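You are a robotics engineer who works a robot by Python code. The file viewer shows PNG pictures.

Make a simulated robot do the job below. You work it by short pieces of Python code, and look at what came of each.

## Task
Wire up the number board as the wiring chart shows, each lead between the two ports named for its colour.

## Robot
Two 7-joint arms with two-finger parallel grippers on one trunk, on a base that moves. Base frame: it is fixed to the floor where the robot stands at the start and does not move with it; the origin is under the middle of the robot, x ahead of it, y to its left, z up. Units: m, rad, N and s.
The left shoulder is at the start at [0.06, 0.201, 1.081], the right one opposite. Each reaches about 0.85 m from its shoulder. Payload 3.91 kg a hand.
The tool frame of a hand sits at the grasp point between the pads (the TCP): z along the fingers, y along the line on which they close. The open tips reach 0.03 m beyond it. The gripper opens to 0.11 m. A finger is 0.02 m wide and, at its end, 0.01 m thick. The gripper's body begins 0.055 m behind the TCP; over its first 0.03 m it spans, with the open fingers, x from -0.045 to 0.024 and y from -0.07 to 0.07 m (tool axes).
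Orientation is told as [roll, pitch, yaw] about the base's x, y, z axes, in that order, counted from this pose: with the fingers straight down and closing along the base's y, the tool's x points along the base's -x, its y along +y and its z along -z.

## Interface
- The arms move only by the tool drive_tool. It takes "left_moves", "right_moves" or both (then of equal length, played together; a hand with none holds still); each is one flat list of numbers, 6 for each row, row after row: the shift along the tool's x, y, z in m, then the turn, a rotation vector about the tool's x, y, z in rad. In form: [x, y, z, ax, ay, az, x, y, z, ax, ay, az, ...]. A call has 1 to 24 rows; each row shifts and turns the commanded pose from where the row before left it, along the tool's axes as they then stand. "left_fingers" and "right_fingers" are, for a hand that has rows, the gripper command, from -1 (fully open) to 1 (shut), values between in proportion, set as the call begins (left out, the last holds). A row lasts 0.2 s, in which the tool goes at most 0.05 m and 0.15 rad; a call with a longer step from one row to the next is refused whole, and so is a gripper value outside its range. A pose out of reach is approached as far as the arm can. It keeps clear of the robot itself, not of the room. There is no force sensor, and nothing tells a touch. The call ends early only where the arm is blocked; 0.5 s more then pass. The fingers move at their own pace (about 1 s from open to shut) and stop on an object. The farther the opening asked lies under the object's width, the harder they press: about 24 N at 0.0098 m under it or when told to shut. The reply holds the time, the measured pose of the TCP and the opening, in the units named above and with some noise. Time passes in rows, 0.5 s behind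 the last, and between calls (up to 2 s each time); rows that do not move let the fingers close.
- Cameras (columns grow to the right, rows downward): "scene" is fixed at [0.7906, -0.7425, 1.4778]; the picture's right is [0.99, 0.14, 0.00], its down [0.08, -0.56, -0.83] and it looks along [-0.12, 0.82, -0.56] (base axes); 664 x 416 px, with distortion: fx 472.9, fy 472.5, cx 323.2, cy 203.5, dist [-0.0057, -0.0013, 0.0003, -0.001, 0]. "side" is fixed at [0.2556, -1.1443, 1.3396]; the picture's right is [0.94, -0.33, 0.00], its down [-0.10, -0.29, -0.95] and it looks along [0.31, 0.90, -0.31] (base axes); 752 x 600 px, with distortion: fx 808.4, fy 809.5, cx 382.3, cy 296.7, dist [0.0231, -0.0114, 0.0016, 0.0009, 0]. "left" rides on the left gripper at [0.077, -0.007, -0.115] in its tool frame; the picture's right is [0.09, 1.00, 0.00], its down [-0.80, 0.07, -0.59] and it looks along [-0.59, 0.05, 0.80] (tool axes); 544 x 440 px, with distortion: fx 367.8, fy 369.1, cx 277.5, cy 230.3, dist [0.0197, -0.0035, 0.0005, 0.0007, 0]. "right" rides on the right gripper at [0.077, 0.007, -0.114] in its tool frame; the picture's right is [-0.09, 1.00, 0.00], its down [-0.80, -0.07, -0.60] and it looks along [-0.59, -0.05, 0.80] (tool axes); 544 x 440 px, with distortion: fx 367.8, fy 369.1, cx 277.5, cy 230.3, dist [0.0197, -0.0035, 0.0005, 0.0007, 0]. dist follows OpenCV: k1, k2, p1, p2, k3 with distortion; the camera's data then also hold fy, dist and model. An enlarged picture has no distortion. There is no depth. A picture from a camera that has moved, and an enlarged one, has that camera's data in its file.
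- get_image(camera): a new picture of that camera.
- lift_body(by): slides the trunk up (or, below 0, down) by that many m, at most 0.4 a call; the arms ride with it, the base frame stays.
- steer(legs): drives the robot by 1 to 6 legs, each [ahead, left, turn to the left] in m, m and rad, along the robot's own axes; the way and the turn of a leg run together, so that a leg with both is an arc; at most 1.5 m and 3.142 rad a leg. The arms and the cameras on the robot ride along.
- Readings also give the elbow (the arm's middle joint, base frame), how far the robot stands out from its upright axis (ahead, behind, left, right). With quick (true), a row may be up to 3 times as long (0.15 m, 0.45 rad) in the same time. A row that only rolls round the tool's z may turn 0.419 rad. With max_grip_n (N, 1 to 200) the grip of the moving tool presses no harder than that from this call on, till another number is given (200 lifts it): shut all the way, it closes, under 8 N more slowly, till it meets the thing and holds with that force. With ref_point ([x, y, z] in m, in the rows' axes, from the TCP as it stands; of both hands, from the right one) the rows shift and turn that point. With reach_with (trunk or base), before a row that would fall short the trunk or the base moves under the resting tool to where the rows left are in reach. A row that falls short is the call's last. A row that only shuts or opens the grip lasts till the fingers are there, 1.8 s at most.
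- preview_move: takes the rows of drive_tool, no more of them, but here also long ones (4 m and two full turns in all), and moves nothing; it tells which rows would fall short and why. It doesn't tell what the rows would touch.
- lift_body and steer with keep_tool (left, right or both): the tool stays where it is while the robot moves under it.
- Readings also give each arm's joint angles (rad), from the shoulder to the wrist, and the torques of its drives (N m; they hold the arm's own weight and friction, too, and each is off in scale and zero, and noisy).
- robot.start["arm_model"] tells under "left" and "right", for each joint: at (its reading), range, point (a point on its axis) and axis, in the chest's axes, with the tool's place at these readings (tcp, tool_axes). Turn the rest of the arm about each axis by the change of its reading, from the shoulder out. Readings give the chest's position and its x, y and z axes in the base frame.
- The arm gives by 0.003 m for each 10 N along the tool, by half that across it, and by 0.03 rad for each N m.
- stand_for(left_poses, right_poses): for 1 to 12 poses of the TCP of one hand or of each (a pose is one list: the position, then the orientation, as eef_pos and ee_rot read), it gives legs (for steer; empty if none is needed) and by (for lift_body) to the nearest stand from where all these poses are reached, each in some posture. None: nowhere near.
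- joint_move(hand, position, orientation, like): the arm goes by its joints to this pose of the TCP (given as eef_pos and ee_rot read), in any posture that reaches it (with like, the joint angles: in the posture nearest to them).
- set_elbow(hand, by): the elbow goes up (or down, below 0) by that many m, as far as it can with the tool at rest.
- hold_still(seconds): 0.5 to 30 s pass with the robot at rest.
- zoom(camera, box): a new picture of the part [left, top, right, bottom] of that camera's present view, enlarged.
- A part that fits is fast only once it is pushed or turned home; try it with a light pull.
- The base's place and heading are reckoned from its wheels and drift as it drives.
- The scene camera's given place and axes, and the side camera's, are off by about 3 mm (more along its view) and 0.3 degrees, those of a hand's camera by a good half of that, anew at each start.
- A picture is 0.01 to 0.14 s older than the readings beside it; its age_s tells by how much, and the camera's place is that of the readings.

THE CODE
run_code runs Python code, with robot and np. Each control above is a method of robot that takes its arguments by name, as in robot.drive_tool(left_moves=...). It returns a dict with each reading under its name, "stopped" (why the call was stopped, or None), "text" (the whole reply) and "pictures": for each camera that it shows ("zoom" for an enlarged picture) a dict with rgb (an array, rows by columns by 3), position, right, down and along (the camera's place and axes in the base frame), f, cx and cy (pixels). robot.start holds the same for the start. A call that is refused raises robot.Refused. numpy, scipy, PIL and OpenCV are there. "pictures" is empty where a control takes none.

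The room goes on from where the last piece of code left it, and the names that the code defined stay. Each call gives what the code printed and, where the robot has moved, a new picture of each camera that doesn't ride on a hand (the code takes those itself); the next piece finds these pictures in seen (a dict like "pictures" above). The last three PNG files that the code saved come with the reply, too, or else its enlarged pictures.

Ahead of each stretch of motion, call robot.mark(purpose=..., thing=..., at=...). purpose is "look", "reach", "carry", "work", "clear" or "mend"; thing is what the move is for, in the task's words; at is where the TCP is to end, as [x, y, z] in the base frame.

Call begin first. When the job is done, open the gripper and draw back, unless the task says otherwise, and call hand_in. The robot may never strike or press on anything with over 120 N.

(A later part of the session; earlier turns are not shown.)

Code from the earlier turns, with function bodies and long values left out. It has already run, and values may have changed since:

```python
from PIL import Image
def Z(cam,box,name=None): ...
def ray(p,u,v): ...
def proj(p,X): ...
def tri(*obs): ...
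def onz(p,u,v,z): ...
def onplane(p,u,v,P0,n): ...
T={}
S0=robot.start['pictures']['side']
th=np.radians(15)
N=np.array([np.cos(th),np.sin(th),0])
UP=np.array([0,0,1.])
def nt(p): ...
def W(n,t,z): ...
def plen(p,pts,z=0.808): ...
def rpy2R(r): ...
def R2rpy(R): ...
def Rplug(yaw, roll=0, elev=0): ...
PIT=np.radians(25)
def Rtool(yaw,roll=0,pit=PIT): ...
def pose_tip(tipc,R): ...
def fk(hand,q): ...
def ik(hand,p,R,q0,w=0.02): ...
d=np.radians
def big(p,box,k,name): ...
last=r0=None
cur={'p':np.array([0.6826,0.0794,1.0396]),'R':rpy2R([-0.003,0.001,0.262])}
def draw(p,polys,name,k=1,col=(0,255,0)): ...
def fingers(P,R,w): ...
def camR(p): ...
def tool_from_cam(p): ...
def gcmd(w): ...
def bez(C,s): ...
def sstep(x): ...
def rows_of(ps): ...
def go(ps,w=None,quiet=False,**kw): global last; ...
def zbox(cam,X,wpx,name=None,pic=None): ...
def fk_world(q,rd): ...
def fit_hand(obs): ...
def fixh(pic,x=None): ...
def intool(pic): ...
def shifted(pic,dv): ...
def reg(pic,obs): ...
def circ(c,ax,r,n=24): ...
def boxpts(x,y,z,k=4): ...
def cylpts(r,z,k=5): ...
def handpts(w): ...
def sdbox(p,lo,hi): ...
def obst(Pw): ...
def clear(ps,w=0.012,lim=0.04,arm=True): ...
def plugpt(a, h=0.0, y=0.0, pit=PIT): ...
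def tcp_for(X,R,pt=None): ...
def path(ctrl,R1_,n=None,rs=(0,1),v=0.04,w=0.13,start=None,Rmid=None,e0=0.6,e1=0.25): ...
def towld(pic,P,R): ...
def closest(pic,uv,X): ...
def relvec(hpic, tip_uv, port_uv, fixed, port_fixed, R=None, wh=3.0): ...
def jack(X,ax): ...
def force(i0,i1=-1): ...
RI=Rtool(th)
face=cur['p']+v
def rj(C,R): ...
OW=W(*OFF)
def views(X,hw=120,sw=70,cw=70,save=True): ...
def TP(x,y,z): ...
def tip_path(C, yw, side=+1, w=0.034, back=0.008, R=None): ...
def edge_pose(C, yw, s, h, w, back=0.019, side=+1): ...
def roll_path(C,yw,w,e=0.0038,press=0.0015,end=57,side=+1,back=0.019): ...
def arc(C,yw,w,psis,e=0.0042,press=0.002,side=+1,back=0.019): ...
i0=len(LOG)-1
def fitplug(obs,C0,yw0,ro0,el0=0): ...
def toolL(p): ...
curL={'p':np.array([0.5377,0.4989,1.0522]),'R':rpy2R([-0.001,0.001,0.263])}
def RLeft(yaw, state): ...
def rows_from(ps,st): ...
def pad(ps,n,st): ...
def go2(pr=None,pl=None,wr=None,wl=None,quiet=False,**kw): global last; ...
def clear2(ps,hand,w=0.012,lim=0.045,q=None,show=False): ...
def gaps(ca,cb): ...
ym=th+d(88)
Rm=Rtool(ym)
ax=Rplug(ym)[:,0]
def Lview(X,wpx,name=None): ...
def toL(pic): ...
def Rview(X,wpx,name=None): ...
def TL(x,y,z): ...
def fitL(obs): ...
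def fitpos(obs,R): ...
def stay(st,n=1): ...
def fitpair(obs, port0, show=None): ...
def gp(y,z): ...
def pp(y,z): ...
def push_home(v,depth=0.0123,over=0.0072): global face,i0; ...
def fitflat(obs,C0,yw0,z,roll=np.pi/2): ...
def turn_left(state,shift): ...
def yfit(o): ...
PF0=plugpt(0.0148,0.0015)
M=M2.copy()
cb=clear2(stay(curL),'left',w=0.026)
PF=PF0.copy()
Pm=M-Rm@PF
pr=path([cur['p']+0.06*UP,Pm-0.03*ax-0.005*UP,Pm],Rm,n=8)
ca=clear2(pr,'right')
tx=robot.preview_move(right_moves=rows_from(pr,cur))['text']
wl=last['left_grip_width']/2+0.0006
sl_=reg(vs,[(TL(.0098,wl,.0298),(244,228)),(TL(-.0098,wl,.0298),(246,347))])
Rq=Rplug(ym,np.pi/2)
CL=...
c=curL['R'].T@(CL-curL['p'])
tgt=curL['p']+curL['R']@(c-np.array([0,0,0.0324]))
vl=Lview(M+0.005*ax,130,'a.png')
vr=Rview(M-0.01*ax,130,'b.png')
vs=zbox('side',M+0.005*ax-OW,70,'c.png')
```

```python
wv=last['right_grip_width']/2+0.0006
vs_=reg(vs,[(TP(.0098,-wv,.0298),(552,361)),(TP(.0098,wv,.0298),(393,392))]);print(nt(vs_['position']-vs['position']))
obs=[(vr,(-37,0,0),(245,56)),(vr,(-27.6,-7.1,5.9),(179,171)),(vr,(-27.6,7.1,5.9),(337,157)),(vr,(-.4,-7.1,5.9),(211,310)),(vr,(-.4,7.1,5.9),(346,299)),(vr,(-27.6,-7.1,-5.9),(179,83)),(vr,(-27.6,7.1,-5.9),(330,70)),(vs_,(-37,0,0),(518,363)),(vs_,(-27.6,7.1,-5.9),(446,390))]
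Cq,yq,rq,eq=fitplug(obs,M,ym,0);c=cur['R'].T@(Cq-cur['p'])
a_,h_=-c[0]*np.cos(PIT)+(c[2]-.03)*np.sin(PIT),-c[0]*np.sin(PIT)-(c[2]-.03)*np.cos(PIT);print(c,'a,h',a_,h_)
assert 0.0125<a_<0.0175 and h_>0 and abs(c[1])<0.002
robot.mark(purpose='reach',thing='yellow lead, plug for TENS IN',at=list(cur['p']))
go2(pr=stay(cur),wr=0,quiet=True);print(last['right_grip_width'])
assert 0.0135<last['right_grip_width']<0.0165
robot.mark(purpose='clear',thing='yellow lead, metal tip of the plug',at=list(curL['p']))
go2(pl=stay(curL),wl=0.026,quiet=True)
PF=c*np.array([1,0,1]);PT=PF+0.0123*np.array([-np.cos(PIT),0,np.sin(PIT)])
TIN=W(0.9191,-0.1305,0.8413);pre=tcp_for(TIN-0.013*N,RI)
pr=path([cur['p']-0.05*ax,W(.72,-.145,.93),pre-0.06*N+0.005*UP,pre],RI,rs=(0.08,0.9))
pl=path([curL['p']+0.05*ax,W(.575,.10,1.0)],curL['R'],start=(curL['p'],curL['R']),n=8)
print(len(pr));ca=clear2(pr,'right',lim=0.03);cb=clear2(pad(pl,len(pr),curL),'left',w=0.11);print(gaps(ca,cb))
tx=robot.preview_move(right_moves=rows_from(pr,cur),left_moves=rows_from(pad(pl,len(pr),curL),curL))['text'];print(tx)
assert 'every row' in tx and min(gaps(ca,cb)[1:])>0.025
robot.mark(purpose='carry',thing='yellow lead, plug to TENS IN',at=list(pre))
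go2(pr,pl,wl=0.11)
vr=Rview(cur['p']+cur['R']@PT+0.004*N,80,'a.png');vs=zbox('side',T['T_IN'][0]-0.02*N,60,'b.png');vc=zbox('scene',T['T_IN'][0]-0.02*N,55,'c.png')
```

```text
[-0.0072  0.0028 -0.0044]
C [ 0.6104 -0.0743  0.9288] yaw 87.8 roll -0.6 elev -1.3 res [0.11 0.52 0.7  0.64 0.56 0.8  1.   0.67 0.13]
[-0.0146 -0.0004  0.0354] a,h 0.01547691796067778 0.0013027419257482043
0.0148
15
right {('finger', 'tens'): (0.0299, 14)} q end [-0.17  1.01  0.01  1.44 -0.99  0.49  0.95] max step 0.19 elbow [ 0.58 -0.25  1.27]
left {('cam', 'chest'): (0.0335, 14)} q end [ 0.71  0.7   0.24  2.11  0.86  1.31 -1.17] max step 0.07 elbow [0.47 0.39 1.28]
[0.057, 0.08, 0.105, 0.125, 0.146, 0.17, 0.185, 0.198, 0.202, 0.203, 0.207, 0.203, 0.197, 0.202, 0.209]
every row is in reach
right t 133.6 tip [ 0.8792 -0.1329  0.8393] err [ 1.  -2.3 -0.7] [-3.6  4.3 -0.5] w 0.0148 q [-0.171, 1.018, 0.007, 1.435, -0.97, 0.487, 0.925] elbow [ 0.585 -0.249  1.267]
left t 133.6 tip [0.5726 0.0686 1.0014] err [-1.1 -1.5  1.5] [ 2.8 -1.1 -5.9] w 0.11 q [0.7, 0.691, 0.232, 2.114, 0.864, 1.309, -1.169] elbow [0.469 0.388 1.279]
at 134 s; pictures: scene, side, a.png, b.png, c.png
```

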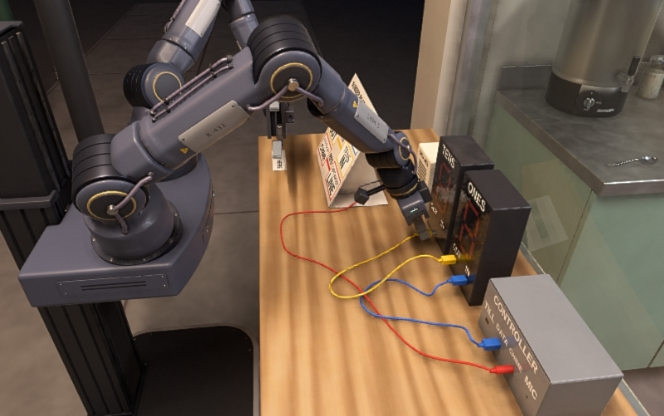

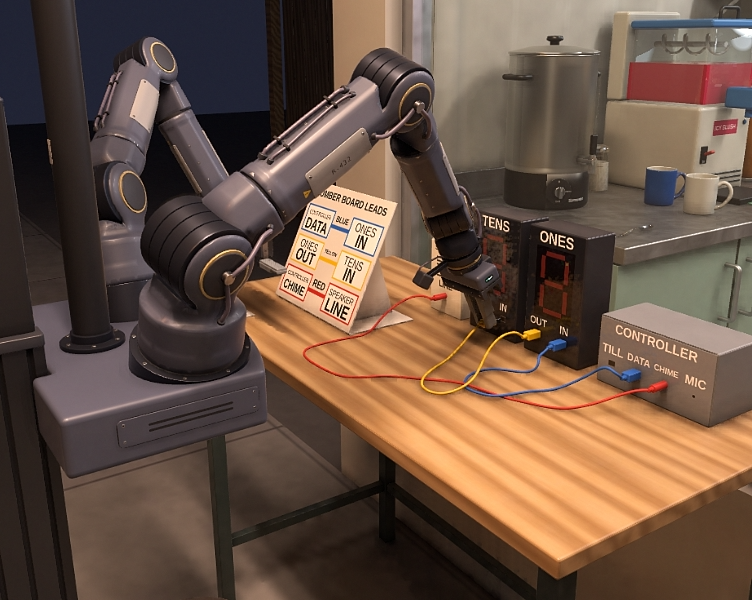

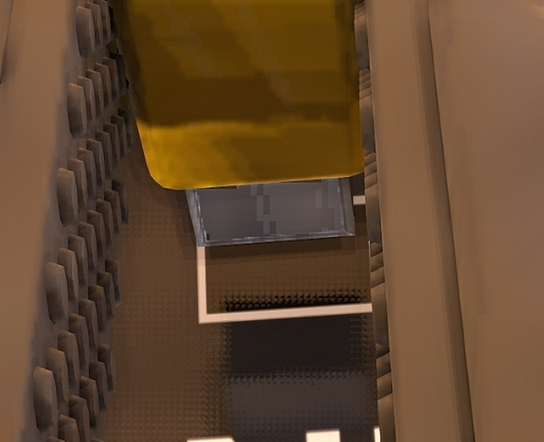

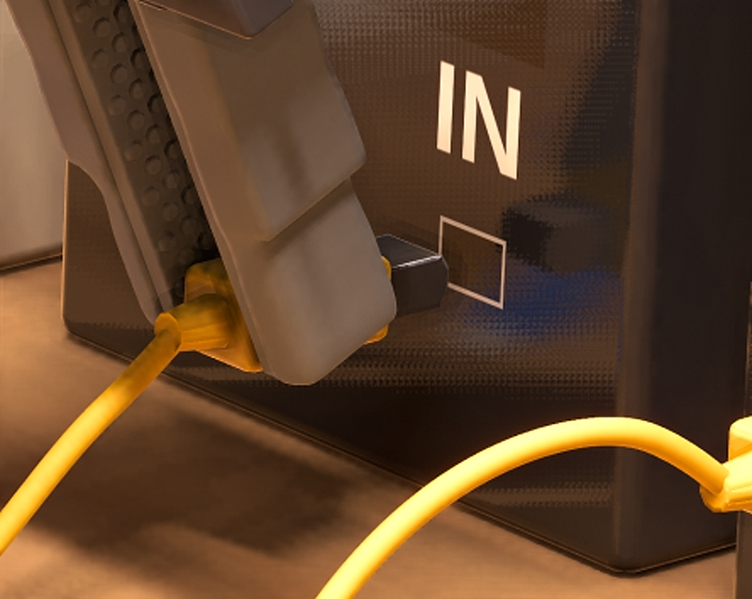

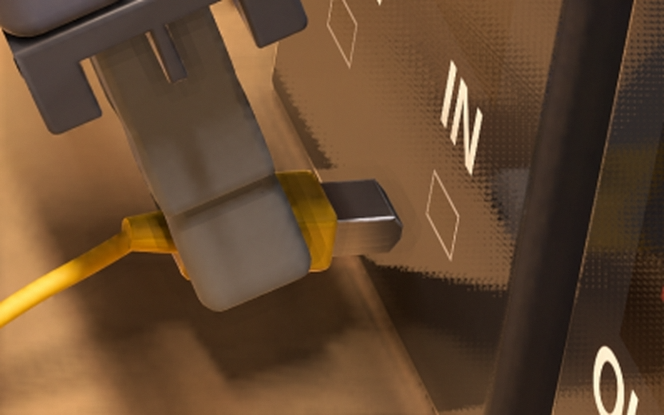

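```python
PORT_C=[('c',vc,'p',pp(1,1),(435,170)),('c',vc,'p',pp(-1,1),(459,217)),('c',vc,'p',pp(-1,-1),(450,261)),('c',vc,'p',pp(1,-1),(426,214)),('s',vs,'p',pp(1,1),(441,215)),('s',vs,'p',pp(-1,1),(506,241)),('s',vs,'p',pp(-1,-1),(503,309))]
obs=[('h',vr,'g',gp(-1,1),(197,247)),('h',vr,'g',gp(1,1),(355,235)),('h',vr,'p',pp(-1,1),(200,323)),
('c',vc,'g',gp(-1,1),(395,218)),('c',vc,'g',gp(-1,-1),(389,252)),('c',vc,'g',gp(1,1),(374,180)),
('s',vs,'g',gp(-1,1),(442,256)),('s',vs,'g',gp(-1,-1),(440,306)),('s',vs,'g',(-37,0,0),(168,331))]+PORT_C
v,Cg,Rg_,Cp,sh=fitpair(obs,TIN)
PF=cur['R'].T@(Cg-cur['p']);PT=PF+0.0123*np.array([-np.cos(PIT),0,np.sin(PIT)])
vp=TIN-(cur['p']+cur['R']@PT);print('predicted',nt(vp)*1e3)
vb=0.6*v+0.4*vp
assert np.linalg.norm(v-N*(v@N))<0.004
go2(path([cur['p']+vb-0.008*N,cur['p']+vb-0.002*N],RI,n=3))
vr=Rview(cur['p']+cur['R']@PT,80,'a.png');vs=zbox('side',T['T_IN'][0]-0.02*N,60,'b.png');vc=zbox('scene',T['T_IN'][0]-0.02*N,55,'c.png')
```

```text
port-tip mm [10.32  0.12 -1.  ] yaw,roll,elev deg [ 0.5 -0.  -0.4] plug shift [0.4 0.1 0.8] res [0.6 0.7 0.1 0.2 0.5 0.5 0.6 0.4 1.  0.6 0.8 0.3 0.6 0.8 0.1 0.5]
predicted [12.5864 -0.143  -0.8033]
right t 134.5 tip [ 0.8901 -0.1335  0.8392] err [ 2.7 -2.9  0.1] [-3.6  4.3 -0.5] w 0.0148 q [-0.155, 1.038, 0.026, 1.388, -0.953, 0.51, 0.888] elbow [ 0.589 -0.249  1.258]
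left t 134.5 tip [0.5726 0.0683 1.0014] err [-1.2 -1.8  1.5] [ 2.8  0.9 -5.9] w 0.11 q [0.7, 0.691, 0.232, 2.114, 0.864, 1.309, -1.169] elbow [0.469 0.388 1.279]
at 135 s; pictures: scene, side, a.png, b.png, c.png
```

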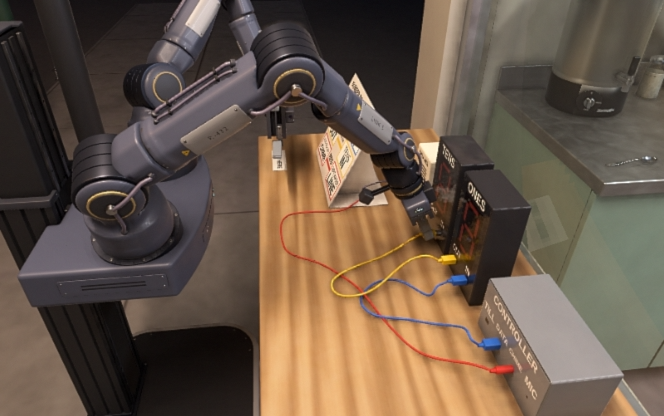

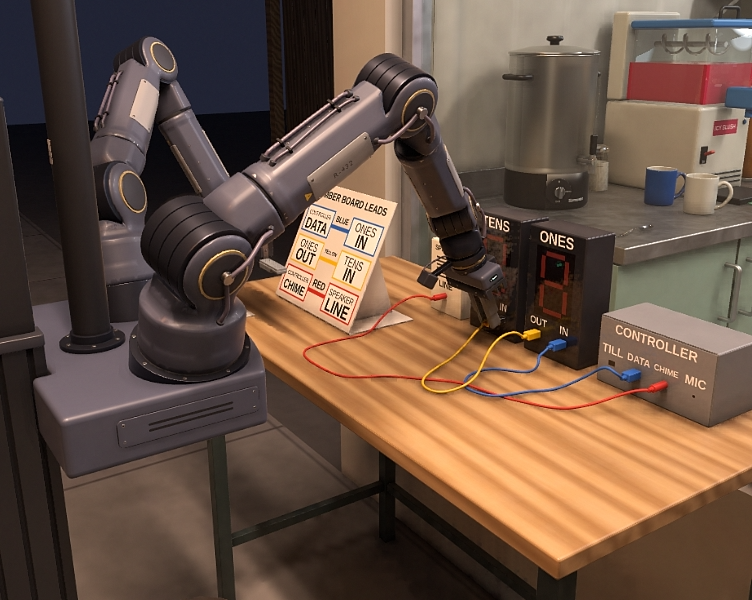

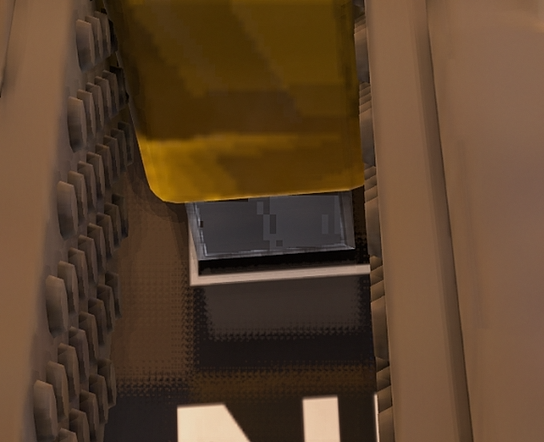

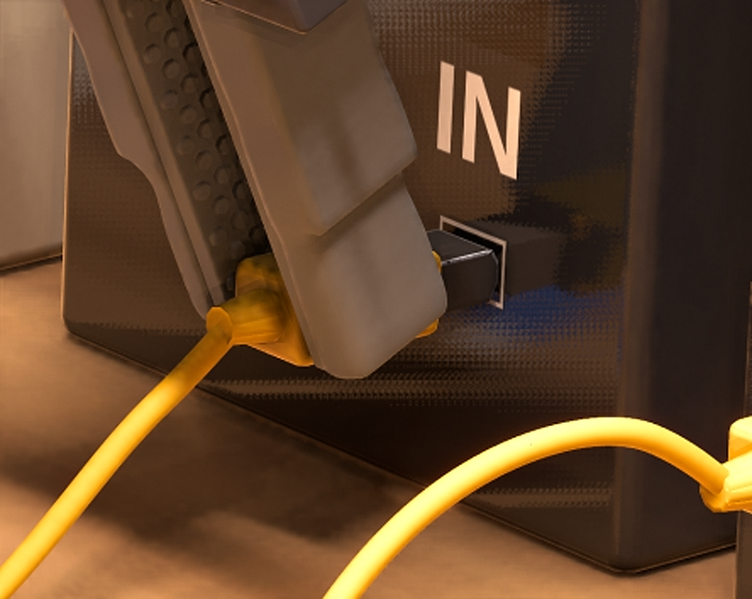

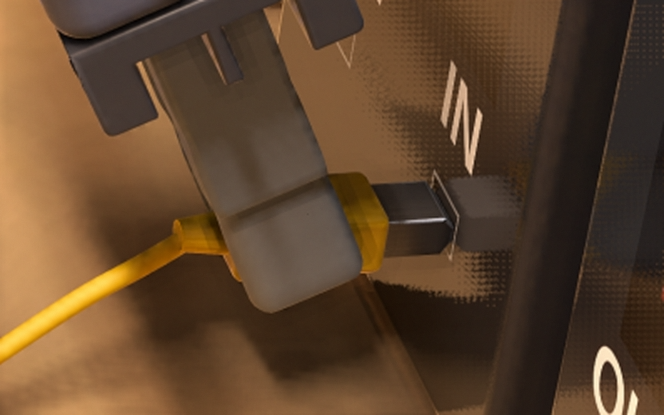

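```python
obs=[('h',vr,'g',gp(-1,1),(197,261)),('h',vr,'g',gp(1,1),(355,249)),('h',vr,'p',pp(-1,1),(191,286)),
('c',vc,'g',gp(-1,1),(446,219)),('c',vc,'g',gp(-1,-1),(440,253)),('c',vc,'g',gp(1,1),(425,181)),
('s',vs,'g',gp(-1,1),(492,250)),('s',vs,'g',gp(-1,-1),(490,300)),('s',vs,'g',(-37,0,0),(219,325))]+PORT_C
v,Cg,Rg_,Cp,sh=fitpair(obs,TIN)
assert np.linalg.norm(v-N*(v@N))<0.0011
robot.mark(purpose='work',thing='yellow lead, plug into TENS IN',at=list(cur['p']+v+0.0123*N))
push_home(v)
vr=Rview(cur['p']+cur['R']@PT,80,'a.png');vs=zbox('side',T['T_IN'][0]-0.02*N,60);vc=zbox('scene',T['T_IN'][0]-0.02*N,55)
draw(shifted(vs,sh['s']),rj(Cp,Rplug(th)),'b.png');draw(shifted(vc,sh['c']),rj(Cp,Rplug(th))[:6],'c.png')
```

```text
port-tip mm [ 0.75  0.41 -0.15] yaw,roll,elev deg [ 0.4 -0.  -0.3] plug shift [0. 0. 0.] res [0.5 0.7 0.2 0.2 0.4 0.5 0.6 0.3 0.8 0.6 0.7 0.3 0.7 0.8 0.2 0.4]
F [ 4.3 -0.1 -0.2]
right t 136.8 tip [ 0.9037 -0.1321  0.8378] err [-3.8 -2.  -1. ] [-0.9 11.3 -3.2] w 0.0148 q [-0.134, 1.072, 0.056, 1.312, -0.923, 0.552, 0.833] elbow [ 0.597 -0.253  1.248]
left t 136.8 tip [0.5713 0.0701 1.0016] err [-2.5  0.   1.7] [ 2.8 -1.1 -5.9] w 0.11 q [0.7, 0.689, 0.232, 2.114, 0.864, 1.309, -1.169] elbow [0.469 0.388 1.279]
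F [12.8  0.8 -0.9]
at 137 s; pictures: scene, side, a.png, b.png, c.png
```

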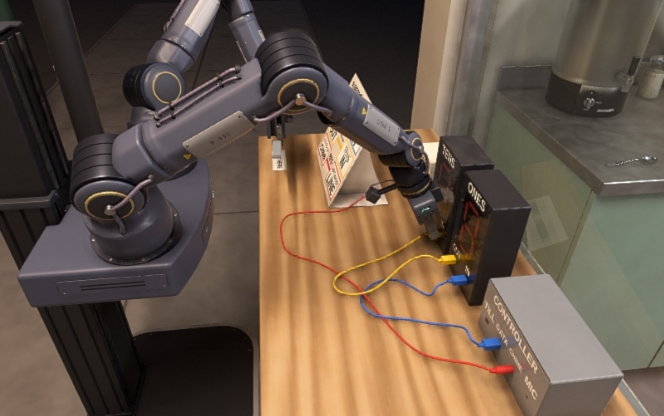

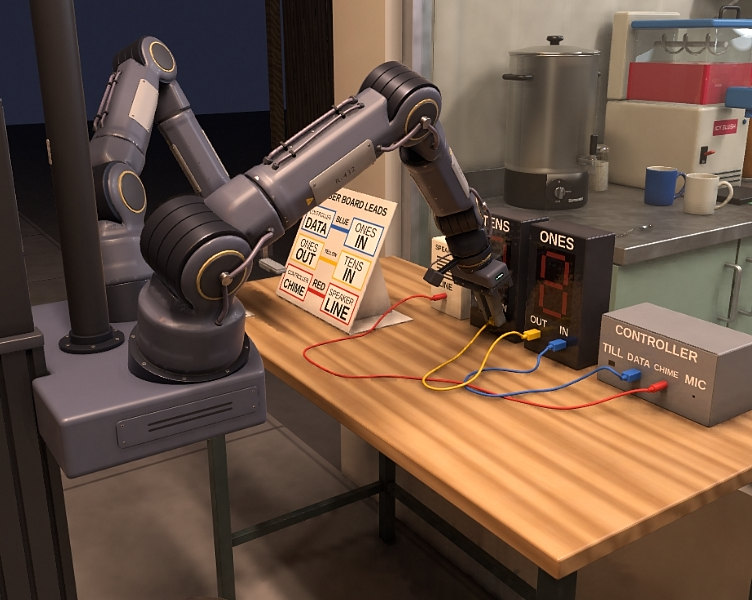

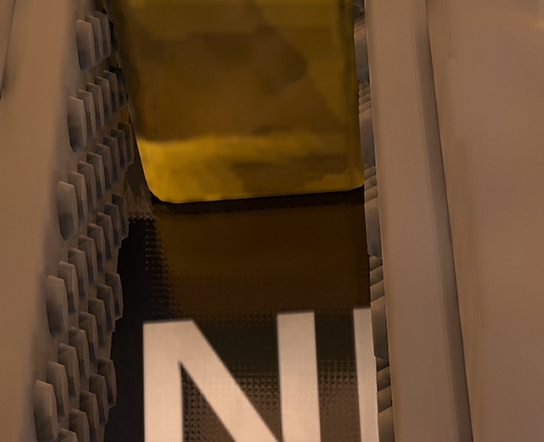

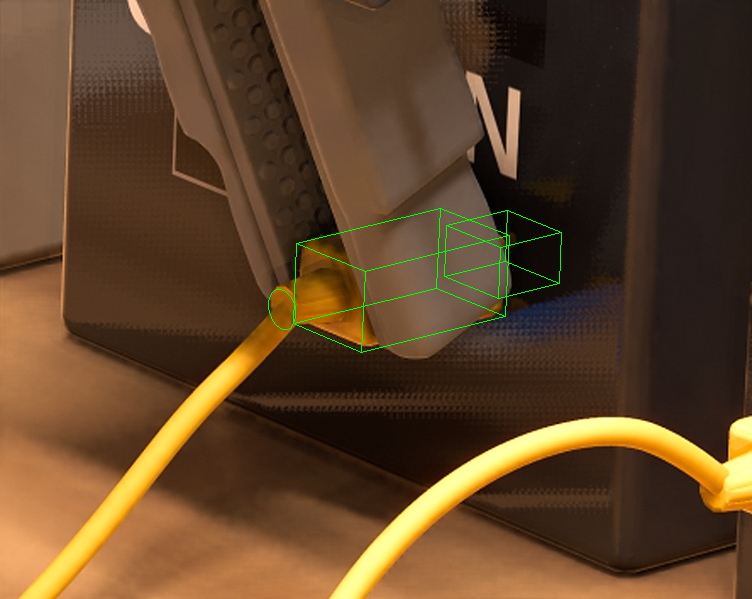

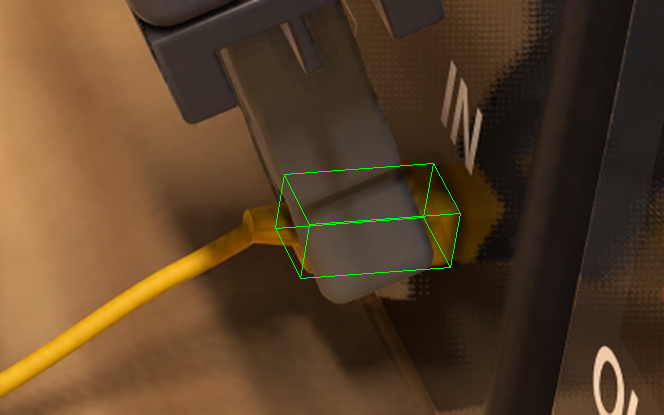

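```python
go2(path([cur['p']+0.002*N],RI,n=2),quiet=True);print(force(i0))
vc=zbox('scene',T['T_IN'][0]-0.02*N,55);draw(shifted(vc,sh['c']),rj(Cp,Rplug(th))[:6],'a.png')
go2(path([face+0.0112*N],RI,n=3));print(force(i0))
vc=zbox('scene',T['T_IN'][0]-0.02*N,55);draw(shifted(vc,sh['c']),rj(Cp,Rplug(th))[:6],'b.png')
vr=Rview(cur['p']+cur['R']@PT,80,'c.png')
```

```text
[18.2  2.  -1.9]
right t 138.0 tip [ 0.9037 -0.1321  0.8374] err [ 4.2 -2.  -1.5] [ 0.9 -2.7 -0.4] w 0.0148 q [-0.143, 1.063, 0.038, 1.333, -0.937, 0.524, 0.857] elbow [ 0.593 -0.249  1.253]
left t 138.0 tip [0.5741 0.0697 1.0009] err [ 0.3 -0.3  1. ] [ 2.8  0.9 -5.9] w 0.11 q [0.7, 0.689, 0.232, 2.114, 0.864, 1.309, -1.169] elbow [0.469 0.388 1.279]
[-3.3 -1.1  2.4]
at 138 s; pictures: scene, side, a.png, b.png, c.png
```

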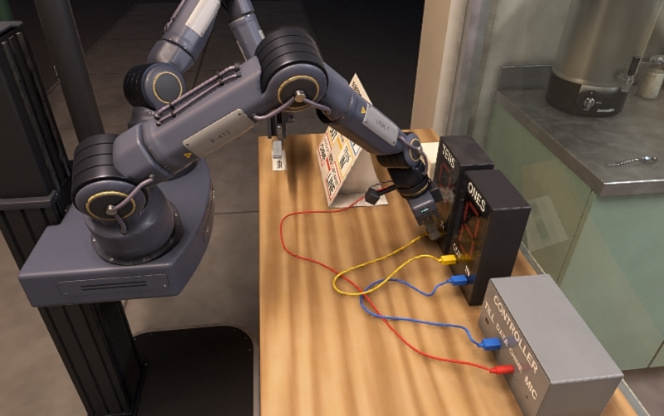

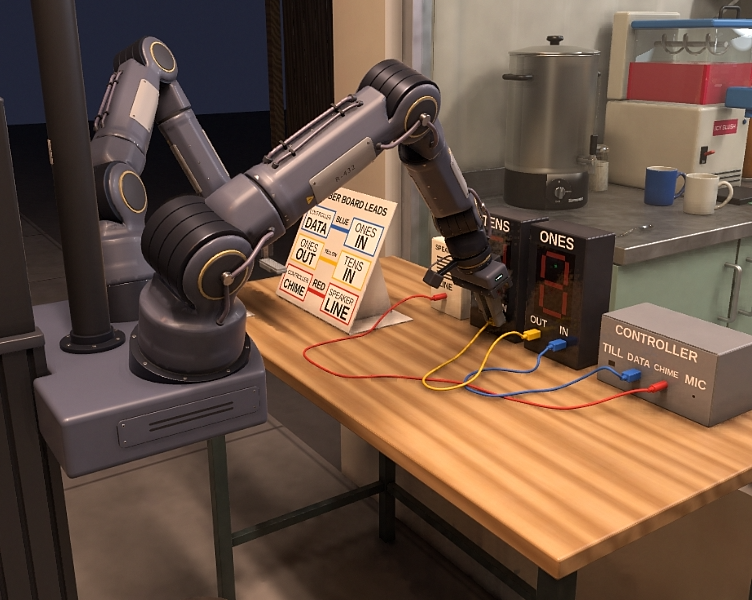

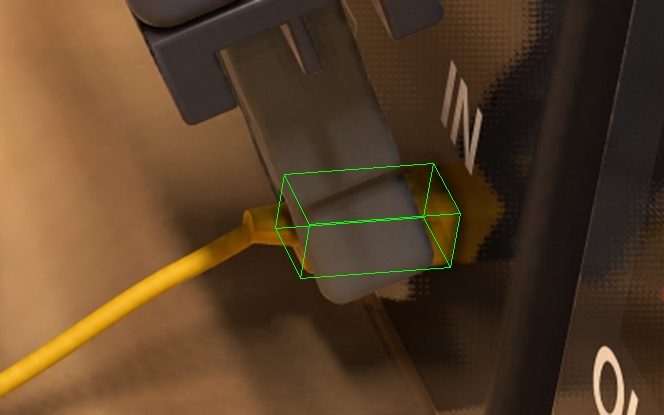

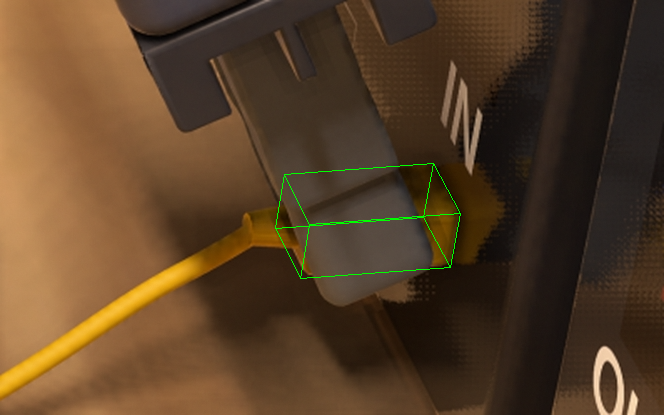

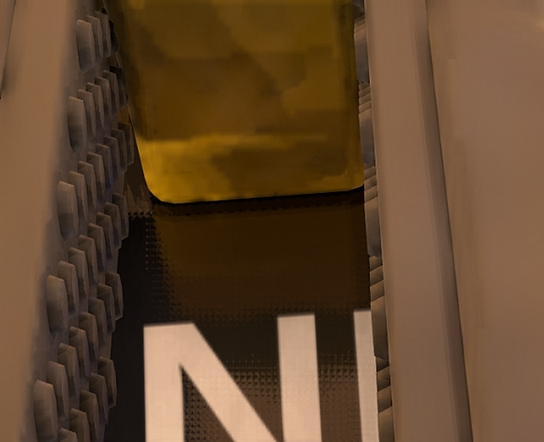

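```python
Pe=W(.70,-.14,1.0)
p1=path([cur['p']-0.09*RI[:,2],Pe],Rtool(th,0,d(15)),rs=(0.3,1),e0=0.4)
ca=clear2(p1,'right',w=0.11,lim=0.04);cb=clear2(stay(curL),'left',w=0.11);print(gaps(ca,cb*len(ca)))
robot.mark(purpose='clear',thing='yellow lead, plug in TENS IN',at=list(Pe))
go2(stay(cur),wr=0.032,quiet=True)
go2(p1,wr=0.11)
f1=Z('side',[415,215,585,365],'a.png');f2=Z('side',[585,310,725,422],'b.png');f3=Z('scene',[380,170,560,390],'c.png')
```

```text
right {('finger', 'tens'): (0.0222, 0), ('finger', 'ones'): (0.0222, 0), ('body', 'tens'): (0.0264, 0)} q end [-0.22  0.47  0.17  1.91 -0.74  0.78  0.86] max step 0.11 elbow [ 0.45 -0.31  1.38]
left {('cam', 'chest'): (0.0335, 0)} q end [ 0.7   0.7   0.23  2.11  0.87  1.31 -1.17] max step 0.01 elbow [0.47 0.39 1.28]
[0.216, 0.206, 0.19, 0.181, 0.179, 0.167, 0.161]
right t 141.3 tip [ 0.712  -0.1425  0.9693] err [ 4.3 -2.6 -1.7] [3.9 0.8 0.2] w 0.1098 q [-0.209, 0.476, 0.164, 1.909, -0.74, 0.763, 0.853] elbow [ 0.453 -0.307  1.372]
left t 141.3 tip [0.5736 0.0694 1.001 ] err [-0.2 -0.6  1.1] [ 2.8 -1.1 -5.9] w 0.11 q [0.7, 0.688, 0.232, 2.114, 0.866, 1.309, -1.168] elbow [0.469 0.388 1.279]
at 141 s; pictures: scene, side, a.png, b.png, c.png
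```

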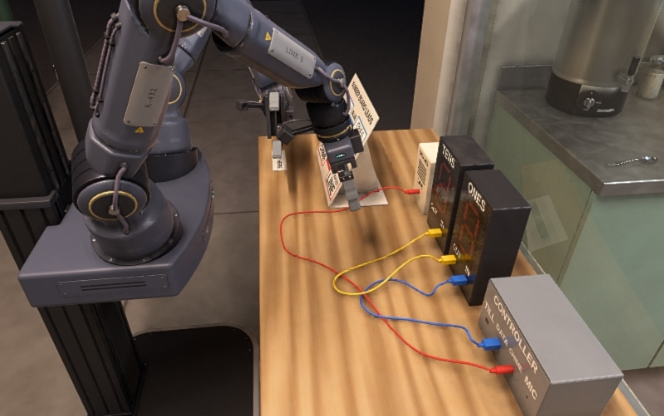

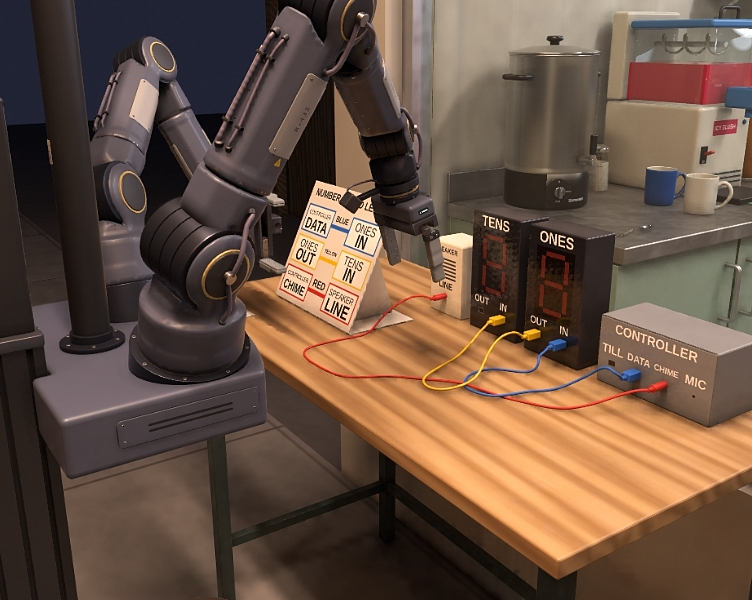

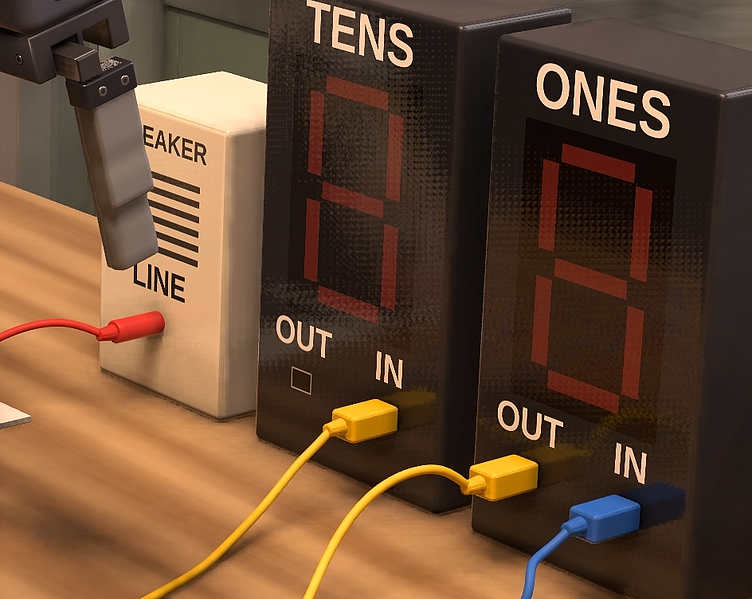

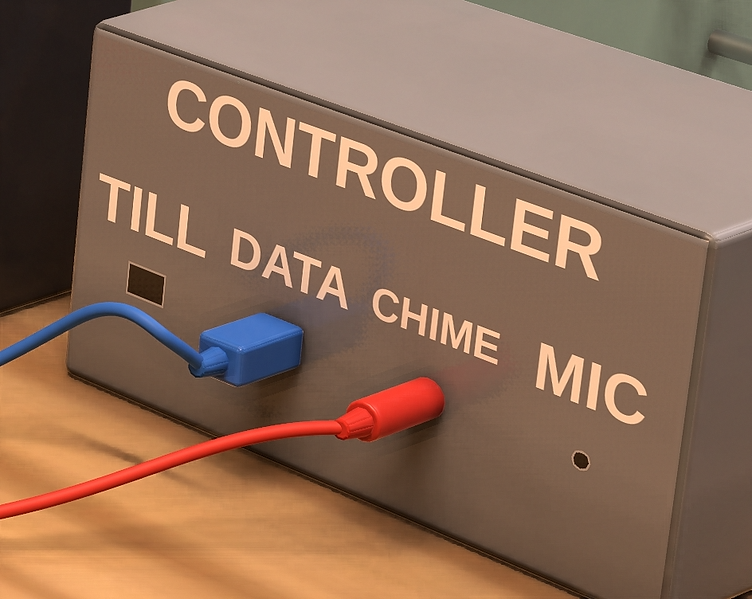

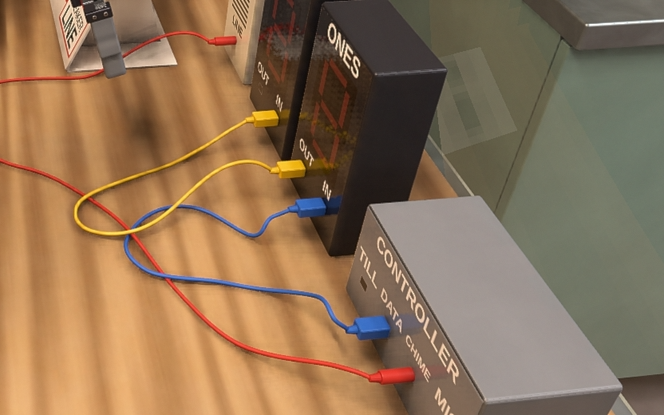

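```python
im=Image.new('RGB',(664*2,415*3))
for i,k in enumerate(['LINE','CHIME','DATA','O_IN','O_OUT','T_IN']):
    z=zbox('scene',T[k][0]-0.012*N,40);a=Image.fromarray(z['rgb']);im.paste(a,((i%2)*664,(i//2)*415))
im.save('a.png')
S1=robot.get_image(camera='side')['pictures']['side'];C1=robot.get_image(camera='scene')['pictures']['scene']
dif=np.abs(S1['rgb'].astype(int)-S0['rgb'].astype(int)).sum(2).clip(0,255).astype('uint8');Image.fromarray(dif).save('b.png')
Z('scene',[245,130,405,230],'c.png');
```

```text
at 141 s; pictures: a.png, b.png, c.png
```

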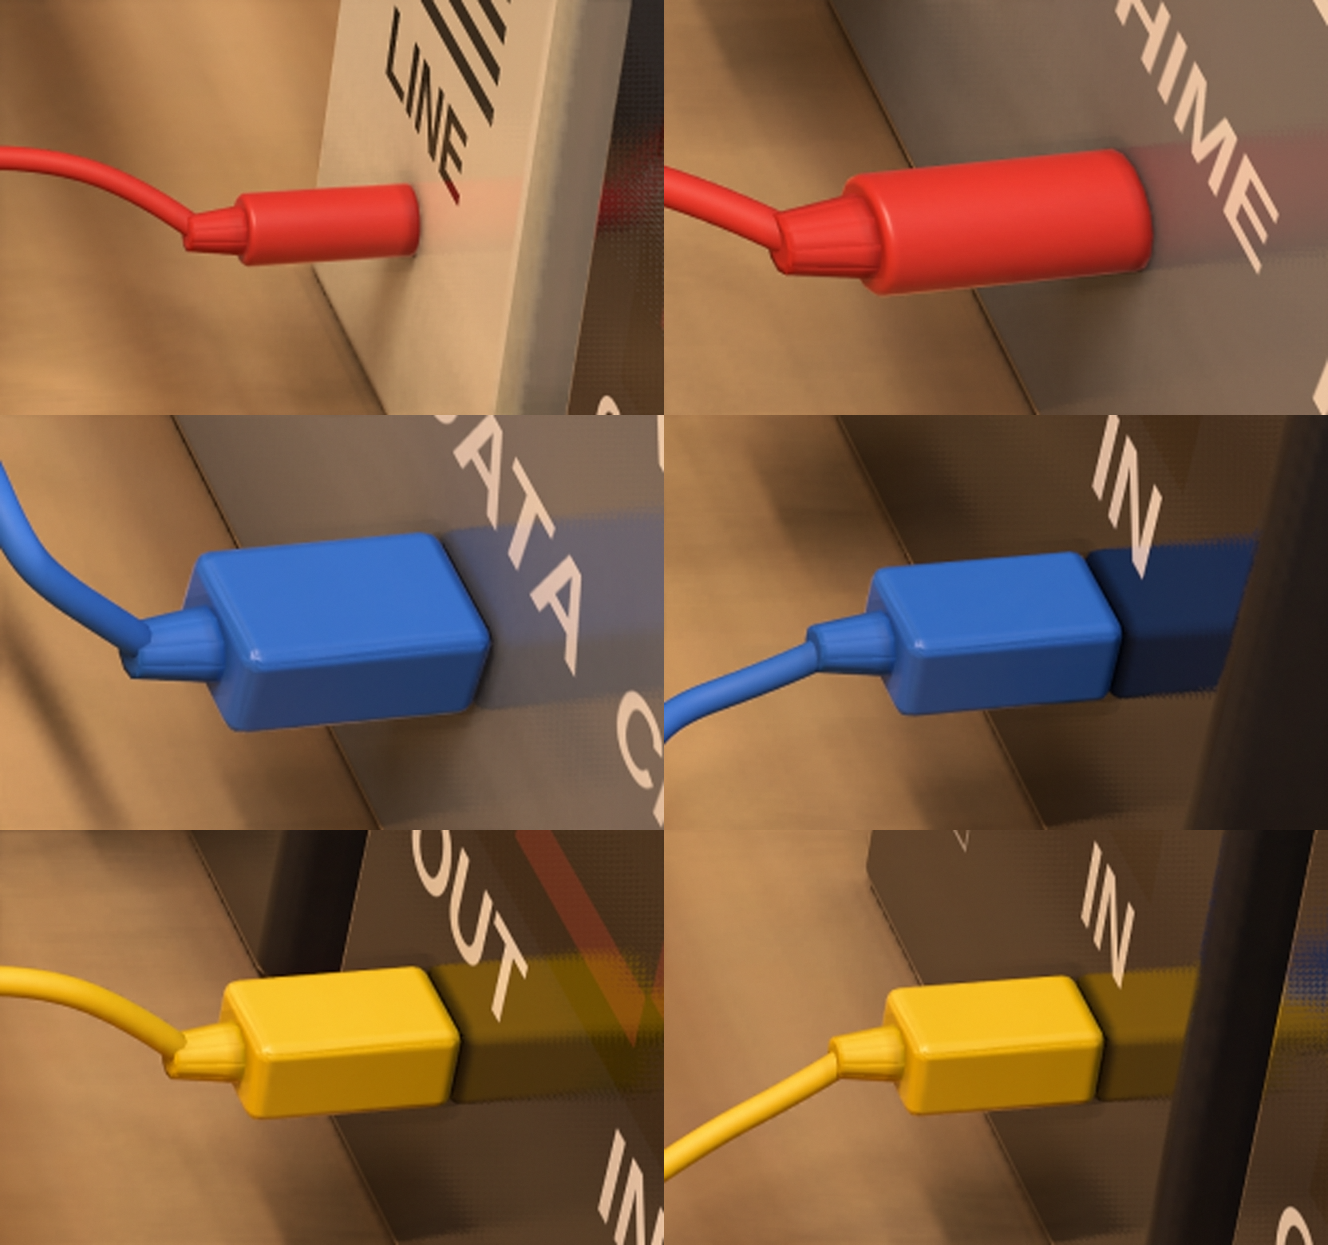

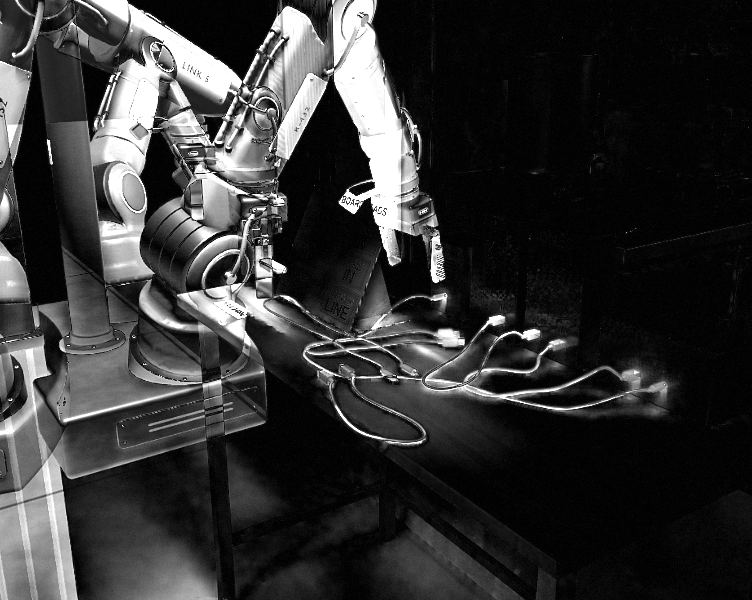

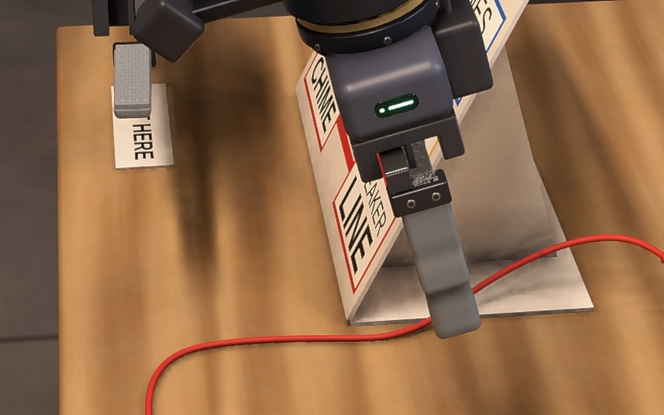

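Request:
hand_in()

```text
Handed in.
```

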